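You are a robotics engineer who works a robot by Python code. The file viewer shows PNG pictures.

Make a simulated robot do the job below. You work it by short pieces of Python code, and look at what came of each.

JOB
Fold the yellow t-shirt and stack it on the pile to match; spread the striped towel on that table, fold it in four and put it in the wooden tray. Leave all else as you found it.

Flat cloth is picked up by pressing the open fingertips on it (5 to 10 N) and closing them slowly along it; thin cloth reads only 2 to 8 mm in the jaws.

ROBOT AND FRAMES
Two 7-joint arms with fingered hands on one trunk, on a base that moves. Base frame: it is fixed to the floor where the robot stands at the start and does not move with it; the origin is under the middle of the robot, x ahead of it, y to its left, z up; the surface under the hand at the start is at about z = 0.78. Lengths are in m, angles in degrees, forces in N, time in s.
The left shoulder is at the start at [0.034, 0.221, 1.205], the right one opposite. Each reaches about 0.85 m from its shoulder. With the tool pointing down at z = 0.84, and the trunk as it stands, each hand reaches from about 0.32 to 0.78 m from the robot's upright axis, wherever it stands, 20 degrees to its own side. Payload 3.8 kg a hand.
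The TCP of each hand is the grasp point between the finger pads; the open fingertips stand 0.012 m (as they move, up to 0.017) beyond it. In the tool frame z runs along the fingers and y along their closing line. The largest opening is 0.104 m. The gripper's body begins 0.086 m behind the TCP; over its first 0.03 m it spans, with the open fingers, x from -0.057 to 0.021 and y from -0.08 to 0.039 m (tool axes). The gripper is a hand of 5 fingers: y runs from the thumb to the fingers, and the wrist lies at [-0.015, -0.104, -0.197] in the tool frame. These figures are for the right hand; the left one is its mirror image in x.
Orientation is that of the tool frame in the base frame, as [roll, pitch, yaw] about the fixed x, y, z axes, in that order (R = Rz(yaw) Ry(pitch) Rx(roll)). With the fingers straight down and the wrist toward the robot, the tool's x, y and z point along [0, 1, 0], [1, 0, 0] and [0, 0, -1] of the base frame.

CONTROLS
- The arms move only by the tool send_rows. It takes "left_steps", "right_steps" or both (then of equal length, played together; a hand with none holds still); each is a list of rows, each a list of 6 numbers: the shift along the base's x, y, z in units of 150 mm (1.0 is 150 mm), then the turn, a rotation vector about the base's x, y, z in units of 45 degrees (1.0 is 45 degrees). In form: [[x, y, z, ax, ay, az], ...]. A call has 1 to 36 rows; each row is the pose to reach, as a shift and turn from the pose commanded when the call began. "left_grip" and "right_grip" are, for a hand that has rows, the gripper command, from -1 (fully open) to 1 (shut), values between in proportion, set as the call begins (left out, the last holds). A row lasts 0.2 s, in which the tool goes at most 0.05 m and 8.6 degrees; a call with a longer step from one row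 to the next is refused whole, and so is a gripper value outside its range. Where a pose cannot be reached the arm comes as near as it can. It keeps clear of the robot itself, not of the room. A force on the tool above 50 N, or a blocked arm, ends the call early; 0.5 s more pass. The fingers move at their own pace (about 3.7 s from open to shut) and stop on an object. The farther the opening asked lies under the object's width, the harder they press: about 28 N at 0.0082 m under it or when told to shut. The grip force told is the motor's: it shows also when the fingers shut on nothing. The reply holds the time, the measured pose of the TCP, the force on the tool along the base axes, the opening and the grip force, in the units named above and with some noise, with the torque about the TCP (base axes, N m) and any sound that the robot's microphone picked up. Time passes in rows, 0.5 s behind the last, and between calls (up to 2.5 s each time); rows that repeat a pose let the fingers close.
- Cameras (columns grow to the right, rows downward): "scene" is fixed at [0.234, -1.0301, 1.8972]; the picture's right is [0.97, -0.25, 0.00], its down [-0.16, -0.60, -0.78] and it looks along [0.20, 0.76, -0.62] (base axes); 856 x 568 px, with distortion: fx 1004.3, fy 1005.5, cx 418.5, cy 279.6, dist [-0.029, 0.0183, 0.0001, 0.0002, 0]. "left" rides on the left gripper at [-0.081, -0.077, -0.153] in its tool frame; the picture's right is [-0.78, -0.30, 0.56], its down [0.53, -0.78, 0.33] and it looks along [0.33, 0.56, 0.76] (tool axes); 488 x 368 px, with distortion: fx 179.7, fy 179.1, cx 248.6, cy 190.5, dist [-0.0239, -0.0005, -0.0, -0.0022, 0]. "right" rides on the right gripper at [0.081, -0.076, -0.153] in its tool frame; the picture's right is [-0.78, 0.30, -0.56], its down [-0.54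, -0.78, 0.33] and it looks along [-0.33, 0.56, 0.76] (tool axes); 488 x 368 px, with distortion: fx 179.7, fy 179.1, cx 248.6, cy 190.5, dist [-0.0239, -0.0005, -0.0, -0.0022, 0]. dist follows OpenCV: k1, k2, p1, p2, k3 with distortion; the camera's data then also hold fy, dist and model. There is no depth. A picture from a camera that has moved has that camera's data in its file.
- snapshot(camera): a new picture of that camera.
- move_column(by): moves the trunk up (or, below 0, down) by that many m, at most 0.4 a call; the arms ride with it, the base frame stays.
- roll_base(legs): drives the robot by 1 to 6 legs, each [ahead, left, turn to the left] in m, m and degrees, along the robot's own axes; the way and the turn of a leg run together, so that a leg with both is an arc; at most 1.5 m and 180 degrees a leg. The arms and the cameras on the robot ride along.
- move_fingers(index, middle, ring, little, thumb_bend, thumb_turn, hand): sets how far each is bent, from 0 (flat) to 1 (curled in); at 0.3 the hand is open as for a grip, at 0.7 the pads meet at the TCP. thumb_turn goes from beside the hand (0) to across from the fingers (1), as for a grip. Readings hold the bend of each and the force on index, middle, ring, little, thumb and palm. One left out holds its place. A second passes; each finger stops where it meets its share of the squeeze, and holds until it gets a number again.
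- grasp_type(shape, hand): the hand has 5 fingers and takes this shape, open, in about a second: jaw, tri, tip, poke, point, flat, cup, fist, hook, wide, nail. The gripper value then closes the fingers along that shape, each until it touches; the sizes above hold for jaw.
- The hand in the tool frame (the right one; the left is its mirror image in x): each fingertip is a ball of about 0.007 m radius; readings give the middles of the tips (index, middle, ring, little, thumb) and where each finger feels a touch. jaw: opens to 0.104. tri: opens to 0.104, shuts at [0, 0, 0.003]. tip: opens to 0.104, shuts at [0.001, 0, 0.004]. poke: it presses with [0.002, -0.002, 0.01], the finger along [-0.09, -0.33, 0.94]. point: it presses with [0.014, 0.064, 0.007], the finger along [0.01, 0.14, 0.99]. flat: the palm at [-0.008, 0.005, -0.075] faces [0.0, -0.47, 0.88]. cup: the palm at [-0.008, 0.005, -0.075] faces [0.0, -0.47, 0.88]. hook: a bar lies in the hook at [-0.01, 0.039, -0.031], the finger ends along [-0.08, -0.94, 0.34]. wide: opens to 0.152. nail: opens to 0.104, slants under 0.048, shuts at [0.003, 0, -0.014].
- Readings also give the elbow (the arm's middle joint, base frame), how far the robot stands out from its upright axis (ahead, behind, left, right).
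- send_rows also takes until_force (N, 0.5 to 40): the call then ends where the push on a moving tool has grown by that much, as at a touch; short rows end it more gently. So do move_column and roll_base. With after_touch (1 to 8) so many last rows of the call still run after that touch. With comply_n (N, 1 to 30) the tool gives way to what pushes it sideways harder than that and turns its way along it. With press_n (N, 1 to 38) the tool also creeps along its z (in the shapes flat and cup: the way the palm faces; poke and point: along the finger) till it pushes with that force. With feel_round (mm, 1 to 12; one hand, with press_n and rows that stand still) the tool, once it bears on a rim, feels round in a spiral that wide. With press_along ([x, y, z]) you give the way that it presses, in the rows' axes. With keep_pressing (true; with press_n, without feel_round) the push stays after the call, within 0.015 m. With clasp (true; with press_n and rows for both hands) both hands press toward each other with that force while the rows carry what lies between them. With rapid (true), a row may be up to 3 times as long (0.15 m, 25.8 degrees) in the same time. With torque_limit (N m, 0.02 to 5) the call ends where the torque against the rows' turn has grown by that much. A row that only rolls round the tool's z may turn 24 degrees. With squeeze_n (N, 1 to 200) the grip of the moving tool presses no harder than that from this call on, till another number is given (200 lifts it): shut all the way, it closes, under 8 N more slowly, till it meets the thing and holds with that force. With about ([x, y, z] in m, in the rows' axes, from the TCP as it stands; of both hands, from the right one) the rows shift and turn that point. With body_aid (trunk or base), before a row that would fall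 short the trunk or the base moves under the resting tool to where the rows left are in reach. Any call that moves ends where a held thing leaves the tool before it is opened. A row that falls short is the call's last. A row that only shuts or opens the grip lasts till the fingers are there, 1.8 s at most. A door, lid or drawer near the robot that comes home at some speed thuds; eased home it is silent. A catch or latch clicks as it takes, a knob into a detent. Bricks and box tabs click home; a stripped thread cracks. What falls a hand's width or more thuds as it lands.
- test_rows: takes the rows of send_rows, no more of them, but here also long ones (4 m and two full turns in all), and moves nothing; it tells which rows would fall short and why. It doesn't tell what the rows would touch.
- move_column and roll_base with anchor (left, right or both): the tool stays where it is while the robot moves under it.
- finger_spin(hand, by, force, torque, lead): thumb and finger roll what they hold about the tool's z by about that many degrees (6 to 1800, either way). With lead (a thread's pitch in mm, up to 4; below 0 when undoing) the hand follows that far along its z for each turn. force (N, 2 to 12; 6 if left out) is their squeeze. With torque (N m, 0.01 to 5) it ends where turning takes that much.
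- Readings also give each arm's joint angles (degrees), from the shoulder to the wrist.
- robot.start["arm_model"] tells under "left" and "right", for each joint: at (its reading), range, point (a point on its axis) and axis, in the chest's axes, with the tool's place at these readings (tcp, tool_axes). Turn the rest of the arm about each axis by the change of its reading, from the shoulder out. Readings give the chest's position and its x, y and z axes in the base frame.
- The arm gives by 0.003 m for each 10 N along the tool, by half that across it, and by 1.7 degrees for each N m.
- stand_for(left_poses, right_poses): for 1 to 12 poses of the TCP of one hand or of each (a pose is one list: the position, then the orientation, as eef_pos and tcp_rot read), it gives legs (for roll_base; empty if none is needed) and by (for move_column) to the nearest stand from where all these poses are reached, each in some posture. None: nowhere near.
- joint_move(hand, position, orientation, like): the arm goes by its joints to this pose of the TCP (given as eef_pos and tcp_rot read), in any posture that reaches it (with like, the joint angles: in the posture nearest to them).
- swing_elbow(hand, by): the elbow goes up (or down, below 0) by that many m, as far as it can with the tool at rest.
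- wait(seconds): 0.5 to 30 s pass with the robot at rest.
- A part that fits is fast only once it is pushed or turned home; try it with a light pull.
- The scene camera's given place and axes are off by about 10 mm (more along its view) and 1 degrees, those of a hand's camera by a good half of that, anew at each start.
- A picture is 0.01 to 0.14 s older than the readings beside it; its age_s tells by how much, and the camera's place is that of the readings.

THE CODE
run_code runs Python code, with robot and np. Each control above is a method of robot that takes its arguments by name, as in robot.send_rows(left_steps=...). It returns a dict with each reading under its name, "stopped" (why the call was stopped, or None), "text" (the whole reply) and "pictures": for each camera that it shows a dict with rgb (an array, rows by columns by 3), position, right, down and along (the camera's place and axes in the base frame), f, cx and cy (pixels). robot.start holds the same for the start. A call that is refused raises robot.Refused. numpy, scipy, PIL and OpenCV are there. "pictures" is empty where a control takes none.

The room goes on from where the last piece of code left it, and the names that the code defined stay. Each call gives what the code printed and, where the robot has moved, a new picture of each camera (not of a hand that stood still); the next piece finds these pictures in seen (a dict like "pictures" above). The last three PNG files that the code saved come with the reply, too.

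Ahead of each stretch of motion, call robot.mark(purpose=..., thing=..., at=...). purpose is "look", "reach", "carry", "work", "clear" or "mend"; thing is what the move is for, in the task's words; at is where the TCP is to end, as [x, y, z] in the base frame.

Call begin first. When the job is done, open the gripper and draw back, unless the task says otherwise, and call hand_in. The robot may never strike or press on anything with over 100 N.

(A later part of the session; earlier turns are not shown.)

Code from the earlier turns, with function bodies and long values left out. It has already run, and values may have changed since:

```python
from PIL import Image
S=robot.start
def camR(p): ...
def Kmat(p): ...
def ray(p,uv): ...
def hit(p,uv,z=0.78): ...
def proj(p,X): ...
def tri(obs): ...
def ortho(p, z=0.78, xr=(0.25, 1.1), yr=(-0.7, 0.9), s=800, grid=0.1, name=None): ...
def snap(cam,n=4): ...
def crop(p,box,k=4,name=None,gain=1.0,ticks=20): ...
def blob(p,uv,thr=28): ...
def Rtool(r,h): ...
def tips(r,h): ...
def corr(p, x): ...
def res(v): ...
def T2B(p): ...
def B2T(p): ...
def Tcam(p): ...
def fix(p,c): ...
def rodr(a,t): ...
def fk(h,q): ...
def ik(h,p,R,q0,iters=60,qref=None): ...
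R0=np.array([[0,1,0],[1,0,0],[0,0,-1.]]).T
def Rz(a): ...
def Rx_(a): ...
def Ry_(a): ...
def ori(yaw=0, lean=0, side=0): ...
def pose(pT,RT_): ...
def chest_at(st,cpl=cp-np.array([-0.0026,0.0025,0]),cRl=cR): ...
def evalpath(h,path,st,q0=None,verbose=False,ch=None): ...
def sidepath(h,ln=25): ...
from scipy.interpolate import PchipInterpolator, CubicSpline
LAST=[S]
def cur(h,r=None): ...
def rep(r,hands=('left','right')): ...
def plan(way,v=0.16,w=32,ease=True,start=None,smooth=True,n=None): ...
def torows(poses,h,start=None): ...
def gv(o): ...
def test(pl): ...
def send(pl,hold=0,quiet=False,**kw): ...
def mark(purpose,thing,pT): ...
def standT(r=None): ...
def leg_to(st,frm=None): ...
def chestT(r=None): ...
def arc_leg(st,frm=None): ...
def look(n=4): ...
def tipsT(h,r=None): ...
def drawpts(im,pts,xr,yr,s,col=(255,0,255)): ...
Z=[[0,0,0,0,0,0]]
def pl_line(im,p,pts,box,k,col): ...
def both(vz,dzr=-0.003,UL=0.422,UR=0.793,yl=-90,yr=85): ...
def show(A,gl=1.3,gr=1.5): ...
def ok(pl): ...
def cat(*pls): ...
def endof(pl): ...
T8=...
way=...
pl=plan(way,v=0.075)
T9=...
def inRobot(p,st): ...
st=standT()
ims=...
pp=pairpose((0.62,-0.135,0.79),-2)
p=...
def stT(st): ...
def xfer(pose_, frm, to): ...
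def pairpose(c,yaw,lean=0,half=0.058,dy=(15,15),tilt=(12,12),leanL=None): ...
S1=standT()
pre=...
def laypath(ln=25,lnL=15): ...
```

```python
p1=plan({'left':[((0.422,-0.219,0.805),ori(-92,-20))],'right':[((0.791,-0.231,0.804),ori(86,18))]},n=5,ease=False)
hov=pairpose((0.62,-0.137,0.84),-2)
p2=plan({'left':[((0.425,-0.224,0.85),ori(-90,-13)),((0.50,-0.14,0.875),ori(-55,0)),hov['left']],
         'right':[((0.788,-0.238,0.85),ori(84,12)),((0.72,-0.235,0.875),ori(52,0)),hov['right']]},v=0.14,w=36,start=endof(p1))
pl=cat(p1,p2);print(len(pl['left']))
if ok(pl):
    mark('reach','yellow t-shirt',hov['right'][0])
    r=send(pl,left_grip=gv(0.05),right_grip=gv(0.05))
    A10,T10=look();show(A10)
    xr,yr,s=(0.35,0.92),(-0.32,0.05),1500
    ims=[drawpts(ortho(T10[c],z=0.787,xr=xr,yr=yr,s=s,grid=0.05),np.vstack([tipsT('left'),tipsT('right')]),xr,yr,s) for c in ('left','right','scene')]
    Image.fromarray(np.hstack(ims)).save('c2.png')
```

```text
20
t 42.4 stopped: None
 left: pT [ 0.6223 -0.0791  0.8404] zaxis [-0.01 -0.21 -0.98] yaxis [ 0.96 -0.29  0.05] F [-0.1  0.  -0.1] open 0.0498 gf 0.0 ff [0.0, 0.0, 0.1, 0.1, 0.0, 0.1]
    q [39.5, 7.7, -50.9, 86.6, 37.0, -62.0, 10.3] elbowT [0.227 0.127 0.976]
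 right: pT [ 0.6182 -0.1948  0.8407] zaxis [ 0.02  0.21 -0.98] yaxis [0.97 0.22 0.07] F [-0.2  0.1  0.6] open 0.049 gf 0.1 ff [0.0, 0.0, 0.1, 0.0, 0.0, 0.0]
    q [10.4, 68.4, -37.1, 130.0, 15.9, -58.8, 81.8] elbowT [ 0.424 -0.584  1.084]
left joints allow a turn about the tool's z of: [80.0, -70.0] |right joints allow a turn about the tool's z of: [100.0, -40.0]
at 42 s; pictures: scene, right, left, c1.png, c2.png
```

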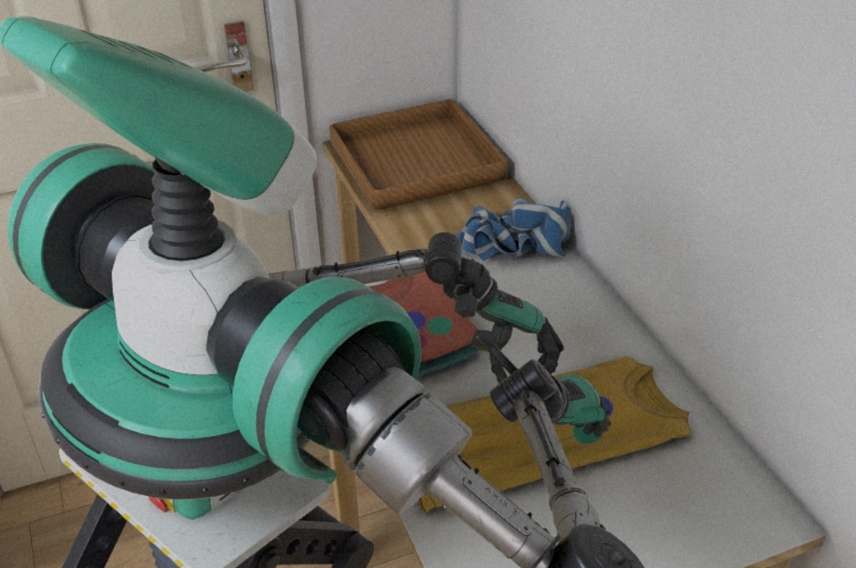

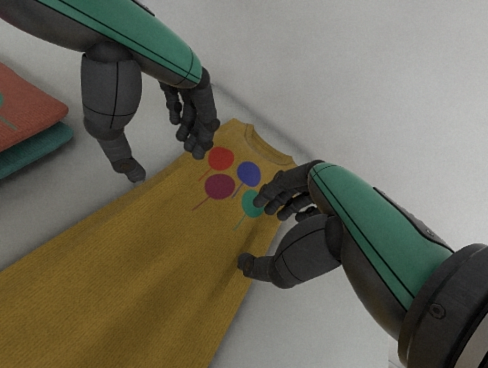

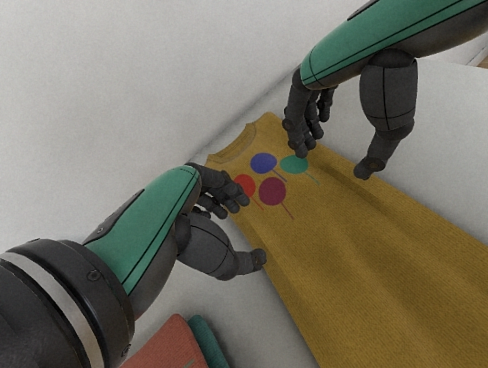

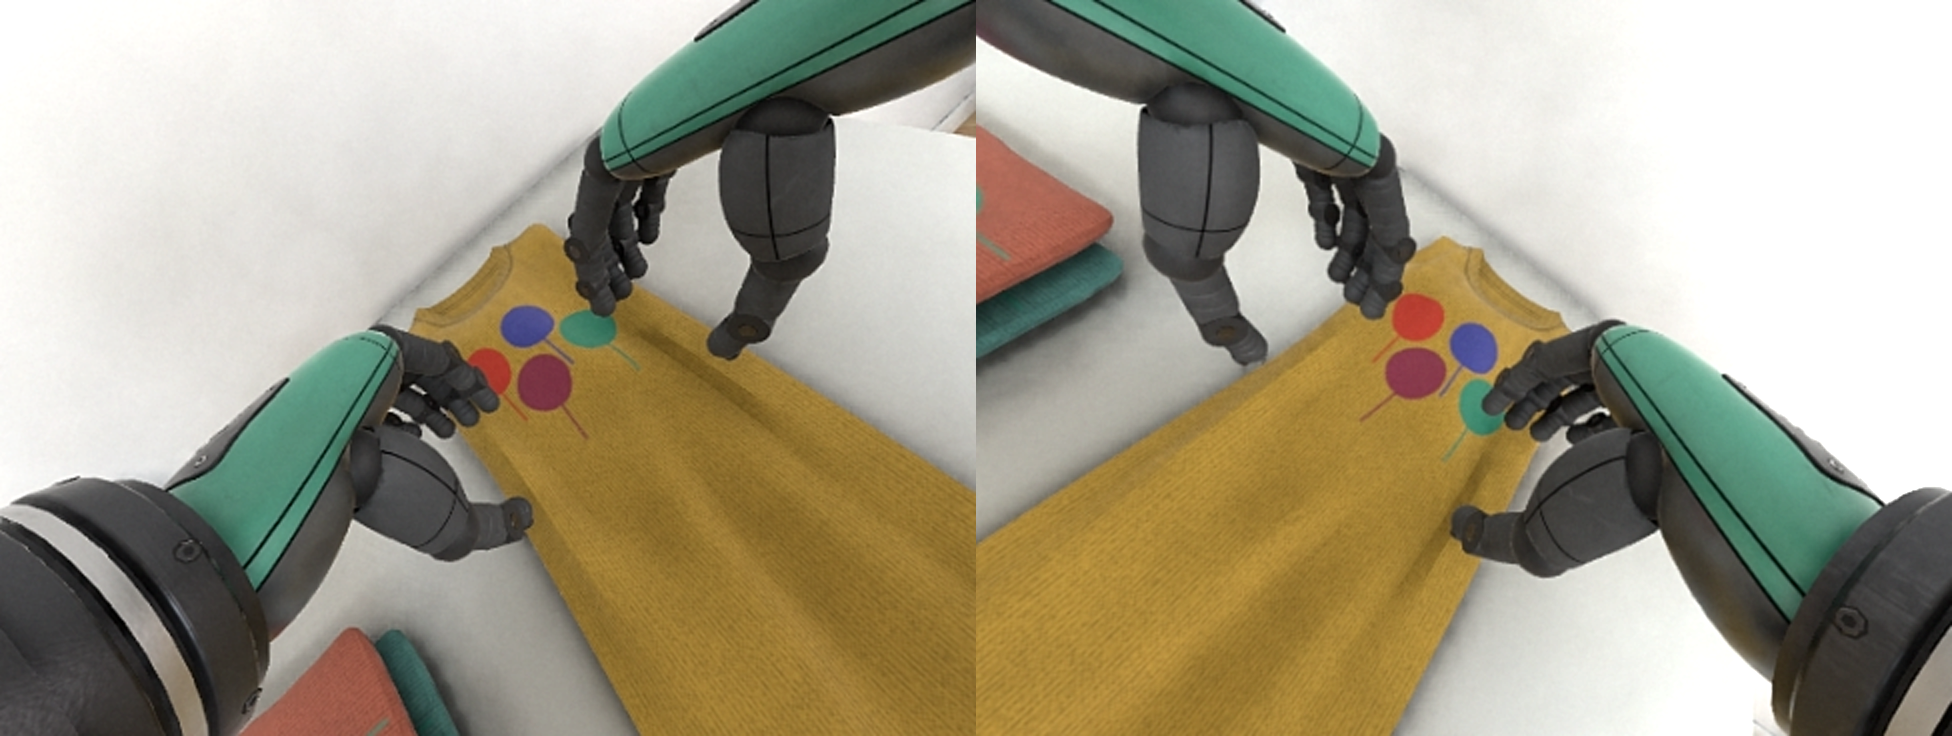

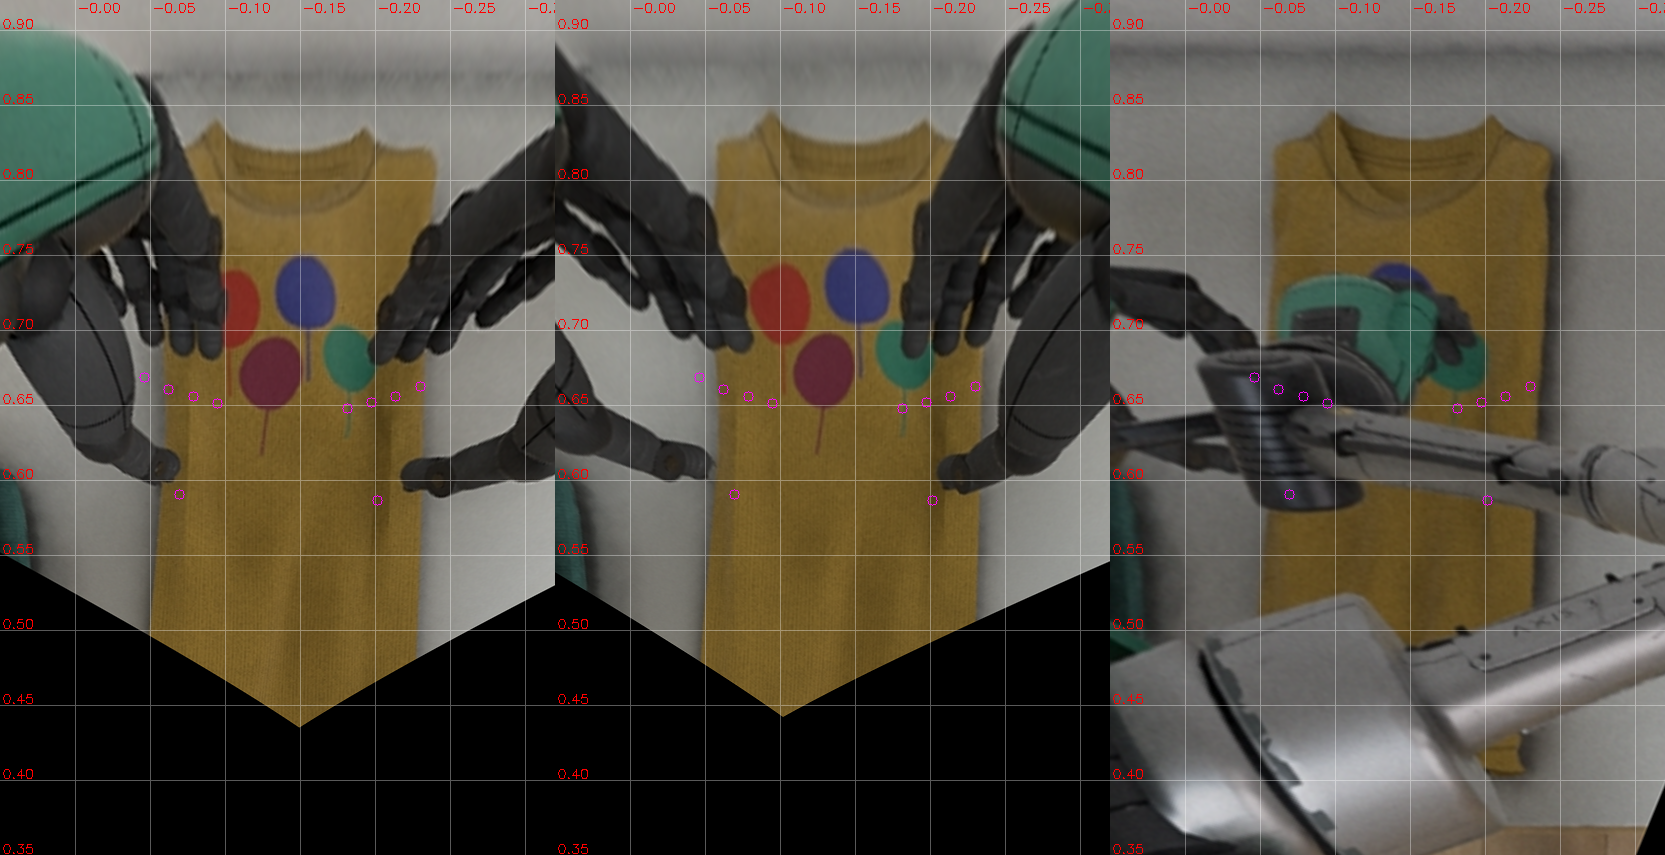

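```python
g_=pairpose((0.615,-0.145,0.803),-2)
mark('reach','yellow t-shirt',pairpose((0.615,-0.145,0.795),-2)['right'][0])
pl=plan({h:[g_[h]] for h in g_},n=4)
r=send(pl,hold=5,press_n=7,press_along=[0,0,-1])
print(r['left_torque'],r['right_torque'],r['left_mean force'],r['right_mean force'])
if min(r['left_contact_force'][2],r['right_contact_force'][2])>3.5:
    mark('work','yellow t-shirt',cur('right')[0])
    r=rep(robot.send_rows(left_steps=Z*10,right_steps=Z*10,left_grip=1,right_grip=1,press_n=7,press_along=[0,0,-1]))
    print(r['left_fingertips'],r['right_fingertips'])
    A11,T11=look();show(A11)
```

```text
t 44.6 stopped: None
 left: pT [ 0.6171 -0.0866  0.7952] zaxis [-0.   -0.2  -0.98] yaxis [ 0.96 -0.29  0.06] F [-0.2  1.5  6.7] open 0.0504 gf 0.1 ff [0.0, 0.0, 0.0, 0.1, 0.0, 0.0]
    q [36.2, 7.0, -52.8, 82.7, 34.0, -55.7, 9.4] elbowT [0.216 0.116 0.965]
 right: pT [ 0.613  -0.2025  0.7935] zaxis [ 0.    0.2  -0.98] yaxis [0.97 0.22 0.05] F [-1.2  0.9  7.4] open 0.0498 gf 0.1 ff [0.0, 0.1, 0.0, 0.0, 0.0, 0.0]
    q [7.3, 65.2, -39.4, 124.4, 10.6, -54.5, 82.2] elbowT [ 0.415 -0.581  1.067]
left joints allow a turn about the tool's z of: [80.0, -60.0] |right joints allow a turn about the tool's z of: [110.0, -40.0]
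[0.03, 0.1, -0.03] [-0.09, 0.1, -0.02] [-0.37, 1.75, 8.71] [-0.6, 0.32, 7.35]
t 49.2 stopped: None
 left: pT [ 0.6169 -0.0884  0.7962] zaxis [ 0.01 -0.21 -0.98] yaxis [ 0.96 -0.29  0.07] F [-0.3 -1.2  7.4] open 0.0 gf 28.0 ff [0.0, 0.0, 0.0, 0.0, 0.0, 0.0]
    q [35.9, 7.1, -52.8, 83.0, 33.9, -55.3, 9.4] elbowT [0.215 0.116 0.964]
 right: pT [ 0.613  -0.2028  0.7939] zaxis [ 0.    0.21 -0.98] yaxis [0.98 0.22 0.05] F [0.  1.  6.7] open 0.0 gf 28.2 ff [0.0, 0.0, 0.0, 0.0, 0.0, 0.0]
    q [6.9, 65.2, -39.2, 124.5, 10.3, -54.4, 82.7] elbowT [ 0.415 -0.581  1.067]
left joints allow a turn about the tool's z of: [80.0, -60.0] |right joints allow a turn about the tool's z of: [110.0, -40.0]
[[-0.0056, 0.006, 0.006], [0.0138, 0.0025, 0.0042], [0.0274, -0.0002, 0.0007], [0.0432, 0.0018, -0.0115], [-0.0009, -0.011, 0.0033]] [[0.0061, 0.0045, 0.0052], [-0.0097, 0.0037, 0.0024], [-0.028, -0.0015, -0.0006], [-0.0419, 0.0023, -0.0118], [0.0005, -0.0123, 0.0039]]
at 49 s; pictures: scene, right, left, c1.png
```

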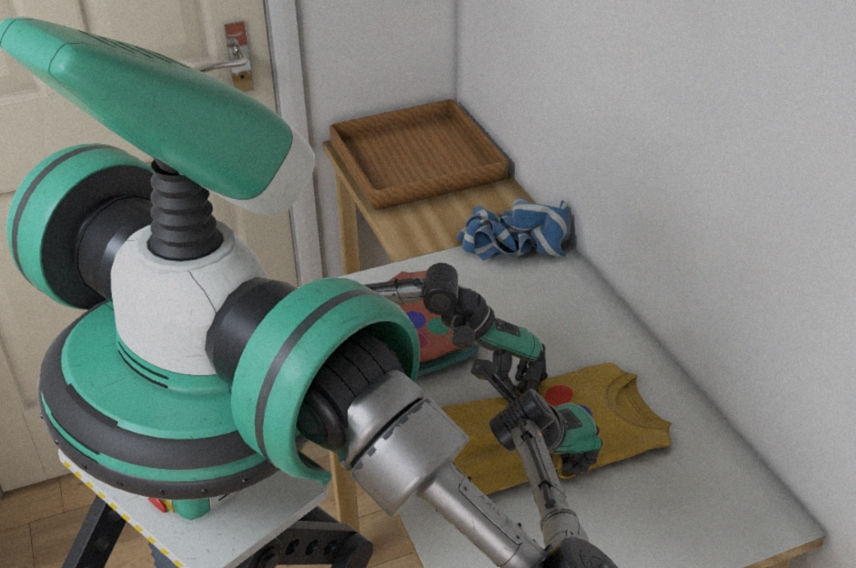

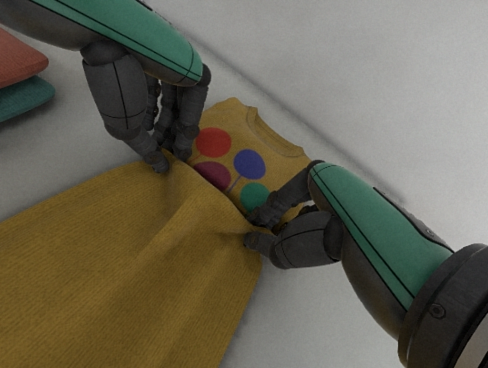

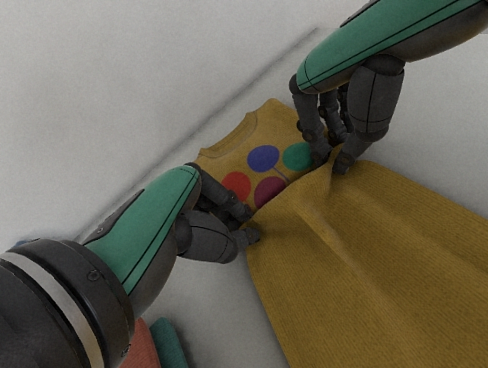

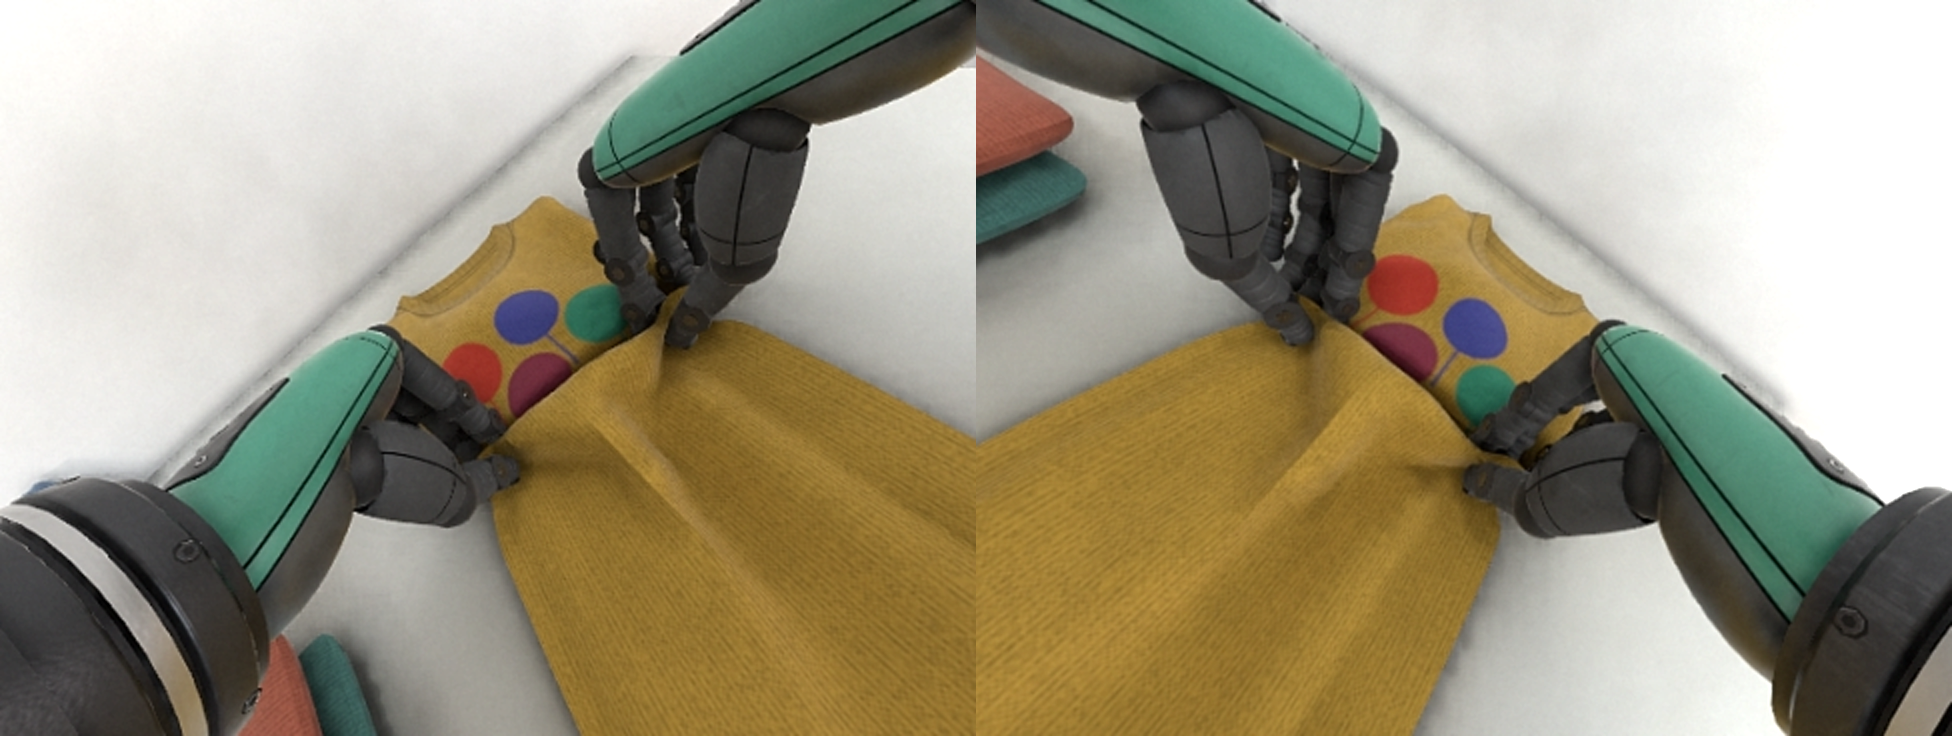

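```python
ws=[pairpose((0.62,-0.145,0.87),-2,half=0.06),pairpose((0.63,-0.145,0.96),-2,half=0.061),pairpose((0.63,-0.145,1.04),-2,half=0.061)]
pl=plan({h:[w[h] for w in ws] for h in ('left','right')},v=0.09)
if ok(pl):
    mark('work','yellow t-shirt',ws[-1]['right'][0])
    r=send(pl)
    A12,T12=look();show(A12)
    crop(A12['scene'],(380,200,856,568),3,'c2.png',1.4)
```

```text
t 52.8 stopped: None
 left: pT [ 0.6319 -0.0832  1.0348] zaxis [-0.01 -0.21 -0.98] yaxis [ 0.96 -0.28  0.05] F [ 0.  -1.2 -0.5] open 0.0 gf 27.9 ff [0.0, 0.0, 0.0, 0.0, 0.0, 0.0]
    q [62.3, 7.1, -50.3, 93.6, 49.6, -80.6, 23.6] elbowT [0.295 0.157 1.064]
 right: pT [ 0.6277 -0.2059  1.0361] zaxis [ 0.    0.21 -0.98] yaxis [0.97 0.22 0.05] F [-0.2  1.1  0.1] open 0.0 gf 27.7 ff [0.0, 0.1, 0.0, 0.0, 0.0, 0.0]
    q [28.0, 79.9, -17.9, 140.0, 55.3, -75.9, 72.4] elbowT [ 0.446 -0.597  1.161]
left joints allow a turn about the tool's z of: [90.0, -120.0] |right joints allow a turn about the tool's z of: [100.0, -230.0]
at 55 s; pictures: scene, right, left, c1.png, c2.png
```

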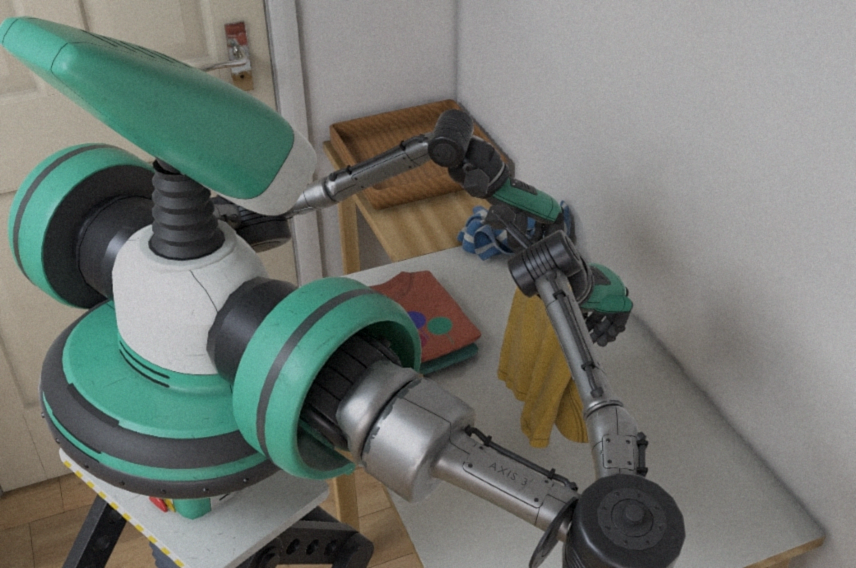

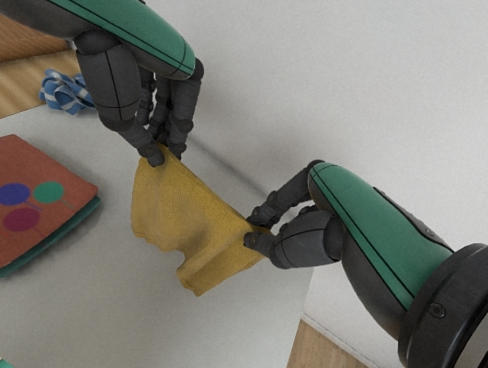

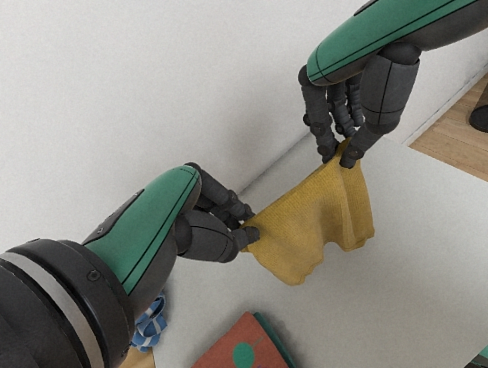

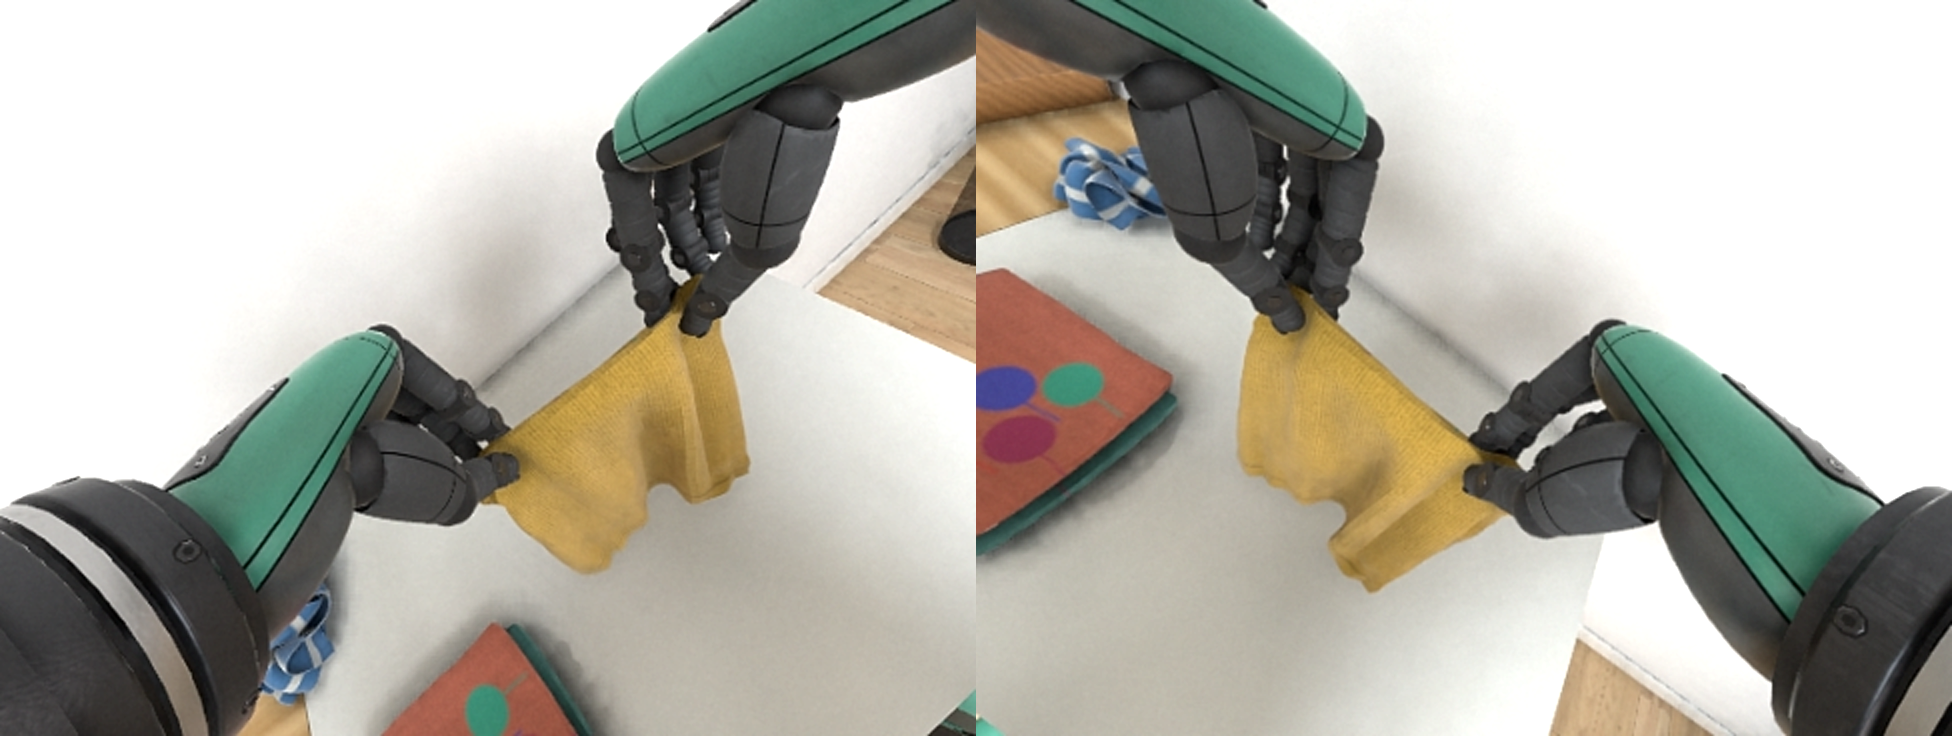

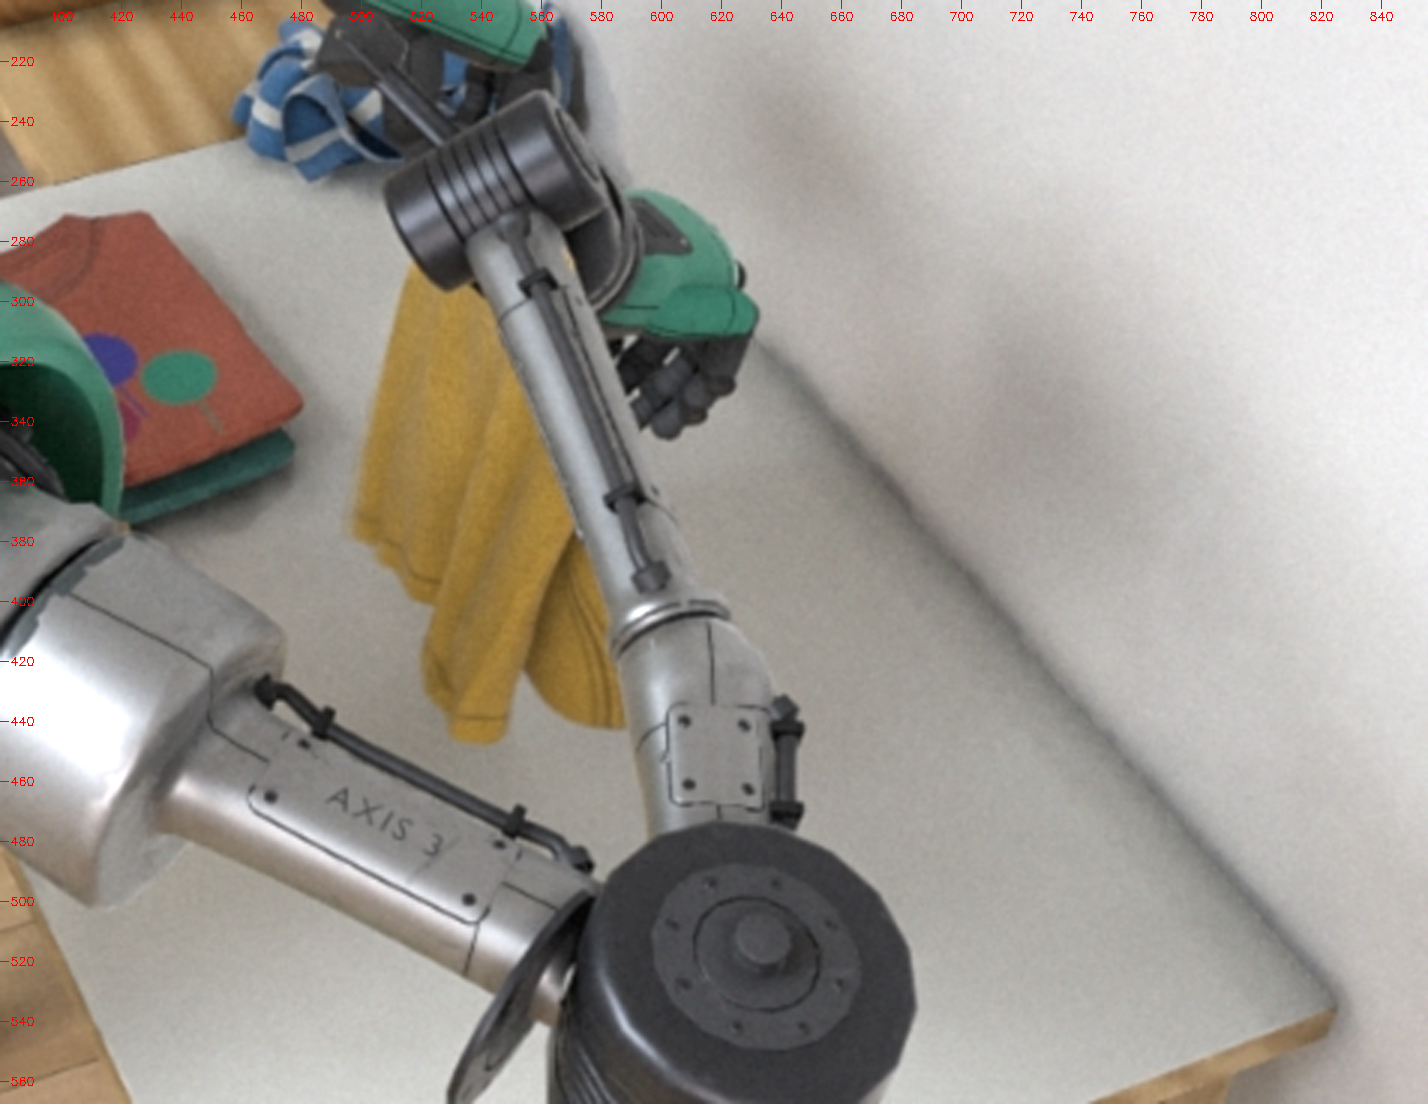

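```python
a=crop(A12['left'],(230,120,400,300),5,None,1.4);b=crop(A12['right'],(115,130,285,310),5,None,1.5)
Image.fromarray(np.hstack([a,b])).save('c1.png')
print(tri([(T12['left'],(296,285.5)),(T12['right'],(134,233))]))
print(tri([(T12['left'],(374,235)),(T12['right'],(198,296)),]))
print(tri([(T12['left'],(346,250)),(T12['right'],(177,272)),]))
print(tri([(T12['left'],(329,241)),(T12['right'],(183,252)),]))
for uv in [(497,377),(540,447),(585,442)]:
    d=ray(T12['scene'],uv)[0];o=T12['scene']['position']
    print(uv,[(o+d*(z_-o[2])/d[2]).round(3) for z_ in (0.82,0.84)])
```

```text
(array([ 0.5932, -0.0557,  0.8012]), array([0.0008, 0.0008]))
(array([ 0.5675, -0.2212,  0.8369]), array([0.0015, 0.0015]))
(array([ 0.5777, -0.1676,  0.8436]), array([0.0011, 0.0011]))
(array([ 0.6025, -0.155 ,  0.8685]), array([0.0021, 0.0021]))
(497, 377) [array([ 0.592, -0.054,  0.82 ]), array([ 0.583, -0.073,  0.84 ])]
(540, 447) [array([ 0.588, -0.206,  0.82 ]), array([ 0.579, -0.222,  0.84 ])]
(585, 442) [array([ 0.652, -0.223,  0.82 ]), array([ 0.641, -0.238,  0.84 ])]
at 55 s; pictures: c1.png
```

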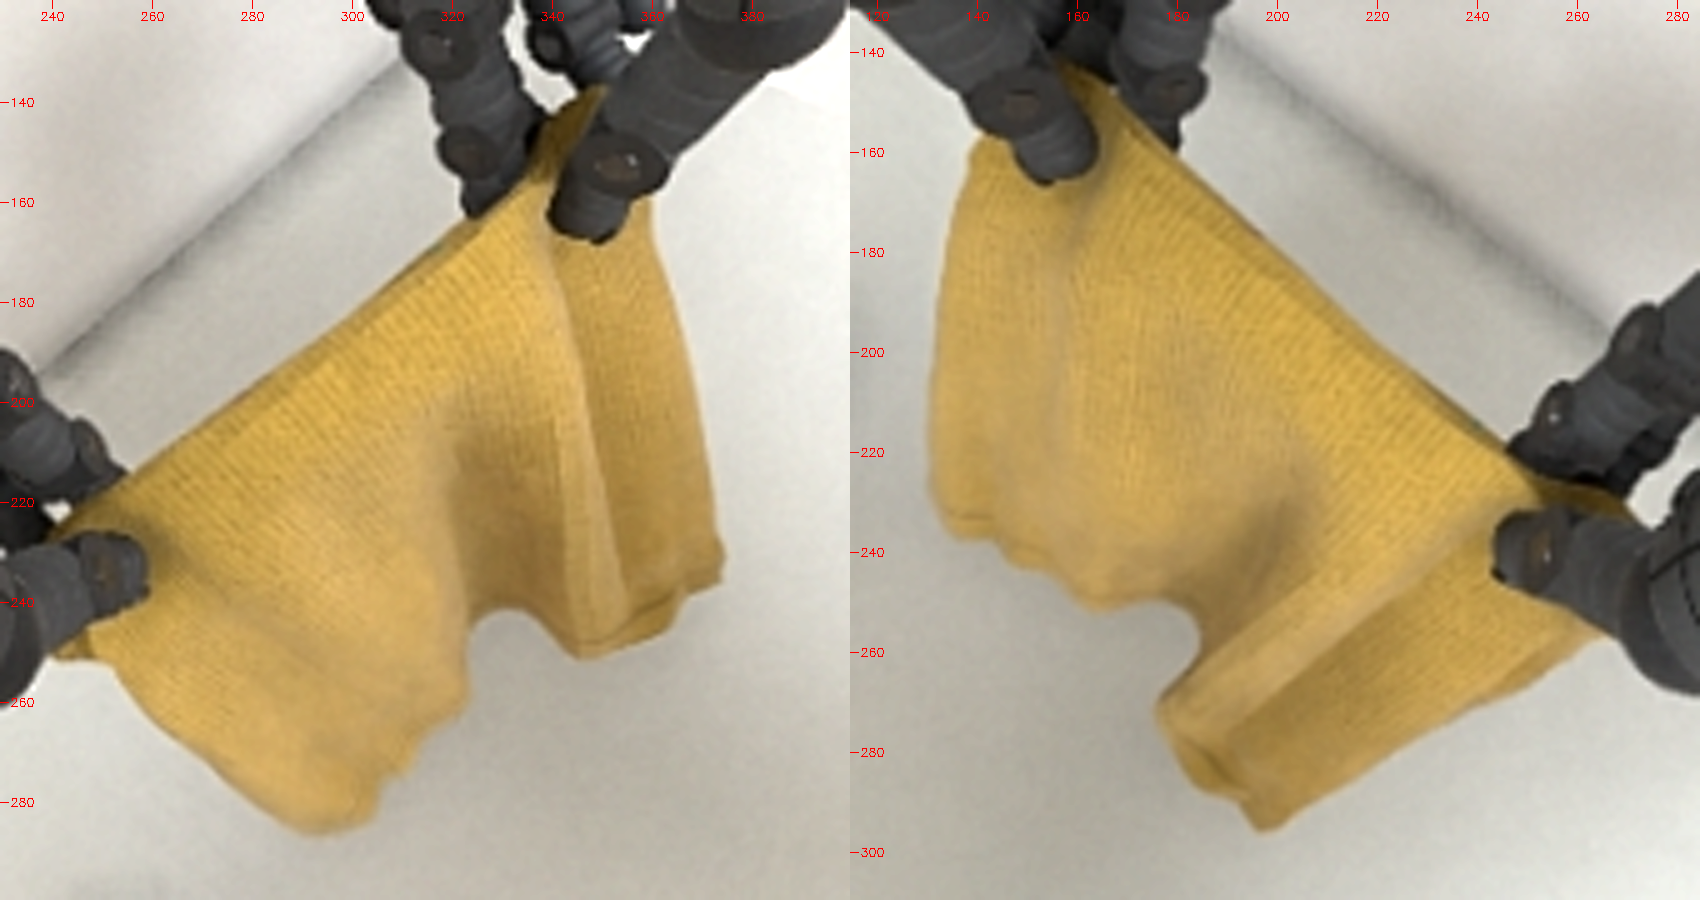

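```python
S1=standT()
PA=np.radians(5.2)
def onpile(v_,z): return (0.529-(v_-0.042)*np.tan(PA),v_,z)
def lp(v_,z,ln,lnL=None,yaw=95.2,dyl=24):
    return pairpose(onpile(v_,z),yaw,ln,half=0.061,dy=(dyl,15),leanL=ln*0.6 if lnL is None else lnL)
def laypath():
    return [pairpose((0.52,0.17,1.04),62,dy=(20,15),half=0.061),lp(0.315,1.035,5),lp(0.315,1.005,5),lp(0.24,1.0,10),lp(0.16,0.965,15),lp(0.09,0.90,21),lp(0.055,0.84,25)]
for S2 in [(0.10,-0.16,50),(0.10,-0.13,48),(0.10,-0.12,45),(0.08,-0.10,45),(0.11,-0.14,45),(0.12,-0.13,42),(0.12,-0.15,50)]:
    seq=[{h:xfer(x[h],S2,S1) for h in x} for x in laypath()]
    r=robot.test_rows(**{h+'_steps':torows([x[h] for x in seq],h) for h in ('left','right')})
    o={h:evalpath(h,[x[h] for x in laypath()],S2,q0=LAST[0][h+'_joint angles']) for h in ('left','right')}
    print(S2,[l[:200] for l in r['text'].split('\n') if 'fingertips at' not in l],[(round(float(max(x[0] for x in o[h])),4),round(min(x[1] for x in o[h])),round(min(x[2][3] for x in o[h]))) for h in o])
```

```text
(0.1, -0.16, 50) ['every row is in reach'] [(0.0003, 6, 88), (0.0002, 32, 34)]
(0.1, -0.13, 48) ['every row is in reach'] [(0.0003, 4, 87), (0.0001, 35, 46)]
(0.1, -0.12, 45) ['every row is in reach'] [(0.0039, 2, 88), (0.0001, 34, 43)]
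(0.08, -0.1, 45) ['every row is in reach'] [(0.0003, 3, 81), (0.0001, 37, 45)]
(0.11, -0.14, 45) ['every row is in reach'] [(0.0032, 2, 92), (0.0002, 29, 36)]
(0.12, -0.13, 42) ['every row is in reach'] [(0.0154, 2, 95), (0.0002, 27, 38)]
(0.12, -0.15, 50) ['every row is in reach'] [(0.0003, 4, 92), (0.0001, 33, 48)]
at 57 s; pictures: scene
```

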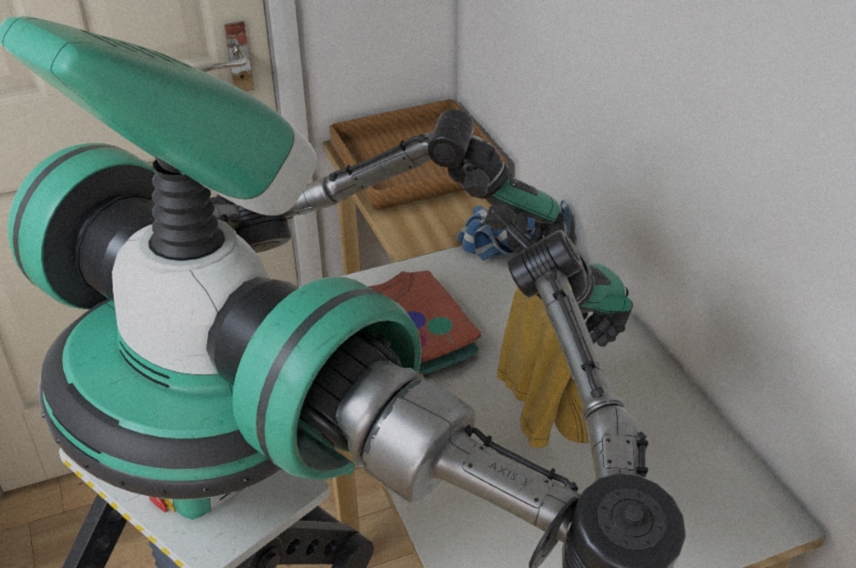

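```python
S2=(0.10,-0.155,50)
mark('carry','yellow t-shirt',lp(0.315,1.035,5)['right'][0])
r=rep(robot.roll_base(legs=[arc_leg(S2)]));print(standT())
ws=[pairpose((0.525,0.19,1.042),60,dy=(20,15),half=0.061),lp(0.315,1.035,5)]
# keep the two hands a fixed distance apart on the way: interpolate the pair, not each hand
def pairplan(params,v=0.12,w=25):
    # params: rows of [u,v,z,yaw,lean,leanL,half,dyl]; the first is where the pair is now
    P=np.array(params,float)
    seg=np.maximum(np.linalg.norm(np.diff(P[:,:3],axis=0),axis=1)/v,np.abs(np.diff(P[:,3:6],axis=0)).max(1)/w)
    t=np.r_[0,np.cumsum(seg)];f=PchipInterpolator(t,P)
    N=int(np.ceil(t[-1]/0.2))+2;wts=np.ones(N);wts[0]=0.4;wts[1]=0.8;wts[-1]=0.35;wts[-2]=0.7
    out=[pairpose(x[:3],x[3],x[4],half=x[6],dy=(x[7],15),leanL=x[5]) for x in f(np.minimum(np.cumsum(wts)/wts.sum()*t[-1],t[-1]))]
    return {h:[o[h] for o in out] for h in ('left','right')}
def pairnow():
    a,b=cur('left')[0],cur('right')[0];d=a-b
    return list((a+b)/2)+[np.degrees(np.arctan2(d[1],d[0]))-90]
c_=pairnow();print(c_)
pl=pairplan([c_+[0,0,0.061,15],[0.525,0.19,1.042,62,2,1,0.061,20],list(onpile(0.315,1.035))+[95.2,5,3,0.061,24]])
print(len(pl['left']))
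if ok(pl):
    r=send(pl)
    A13,T13=look();show(A13)
    crop(A13['scene'],(250,80,600,400),4,'c2.png',1.4)
```

```text
t 58.8 stopped: None
 left: pT [0.512  0.1266 1.0352] zaxis [ 0.07 -0.2  -0.98] yaxis [0.99 0.11 0.04] F [-0.  -0.8 -0.6] open 0.0 gf 28.2 ff [0.1, 0.0, 0.0, 0.0, 0.1, 0.1]
    q [62.3, 7.1, -50.2, 93.7, 49.7, -80.6, 23.5] elbowT [0.109 0.217 1.064]
 right: pT [0.5563 0.0112 1.0366] zaxis [-0.08  0.19 -0.98] yaxis [0.81 0.58 0.05] F [-0.4  1.   0. ] open 0.0 gf 27.6 ff [0.0, 0.0, 0.1, 0.0, 0.1, 0.1]
    q [27.9, 80.2, -17.8, 140.1, 55.4, -75.7, 72.4] elbowT [ 0.541 -0.42   1.162]
(np.float64(0.10165685853331927), np.float64(-0.1583115065721273), np.float64(49.9))
[np.float64(0.5341266574397262), np.float64(0.06893095322324615), np.float64(1.0358999999999998), np.float64(21.01065601391568)]
17
t 63.7 stopped: None
 left: pT [0.4439 0.3083 1.0358] zaxis [ 0.2   0.07 -0.98] yaxis [0.32 0.94 0.14] F [ 0.9 -0.  -0.4] open 0.0 gf 27.8 ff [0.0, 0.1, 0.0, 0.0, 0.1, 0.0]
    q [63.0, 18.3, -52.4, 99.9, 16.7, -99.1, 73.2] elbowT [0.063 0.248 1.071]
 right: pT [0.5656 0.3203 1.0349] zaxis [-0.22  0.06 -0.97] yaxis [-0.34  0.93  0.14] F [-1.4 -0.4  0. ] open 0.0 gf 28.2 ff [0.1, 0.0, 0.0, 0.1, 0.1, 0.0]
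    q [81.7, 8.2, -39.8, 33.6, 80.3, -77.2, -43.8] elbowT [ 0.495 -0.067  1.162]
left joints allow a turn about the tool's z of: [170.0, -30.0] |right joints allow a turn about the tool's z of: [120.0, 0.0]
at 65 s; pictures: scene, right, left, c1.png, c2.png
```

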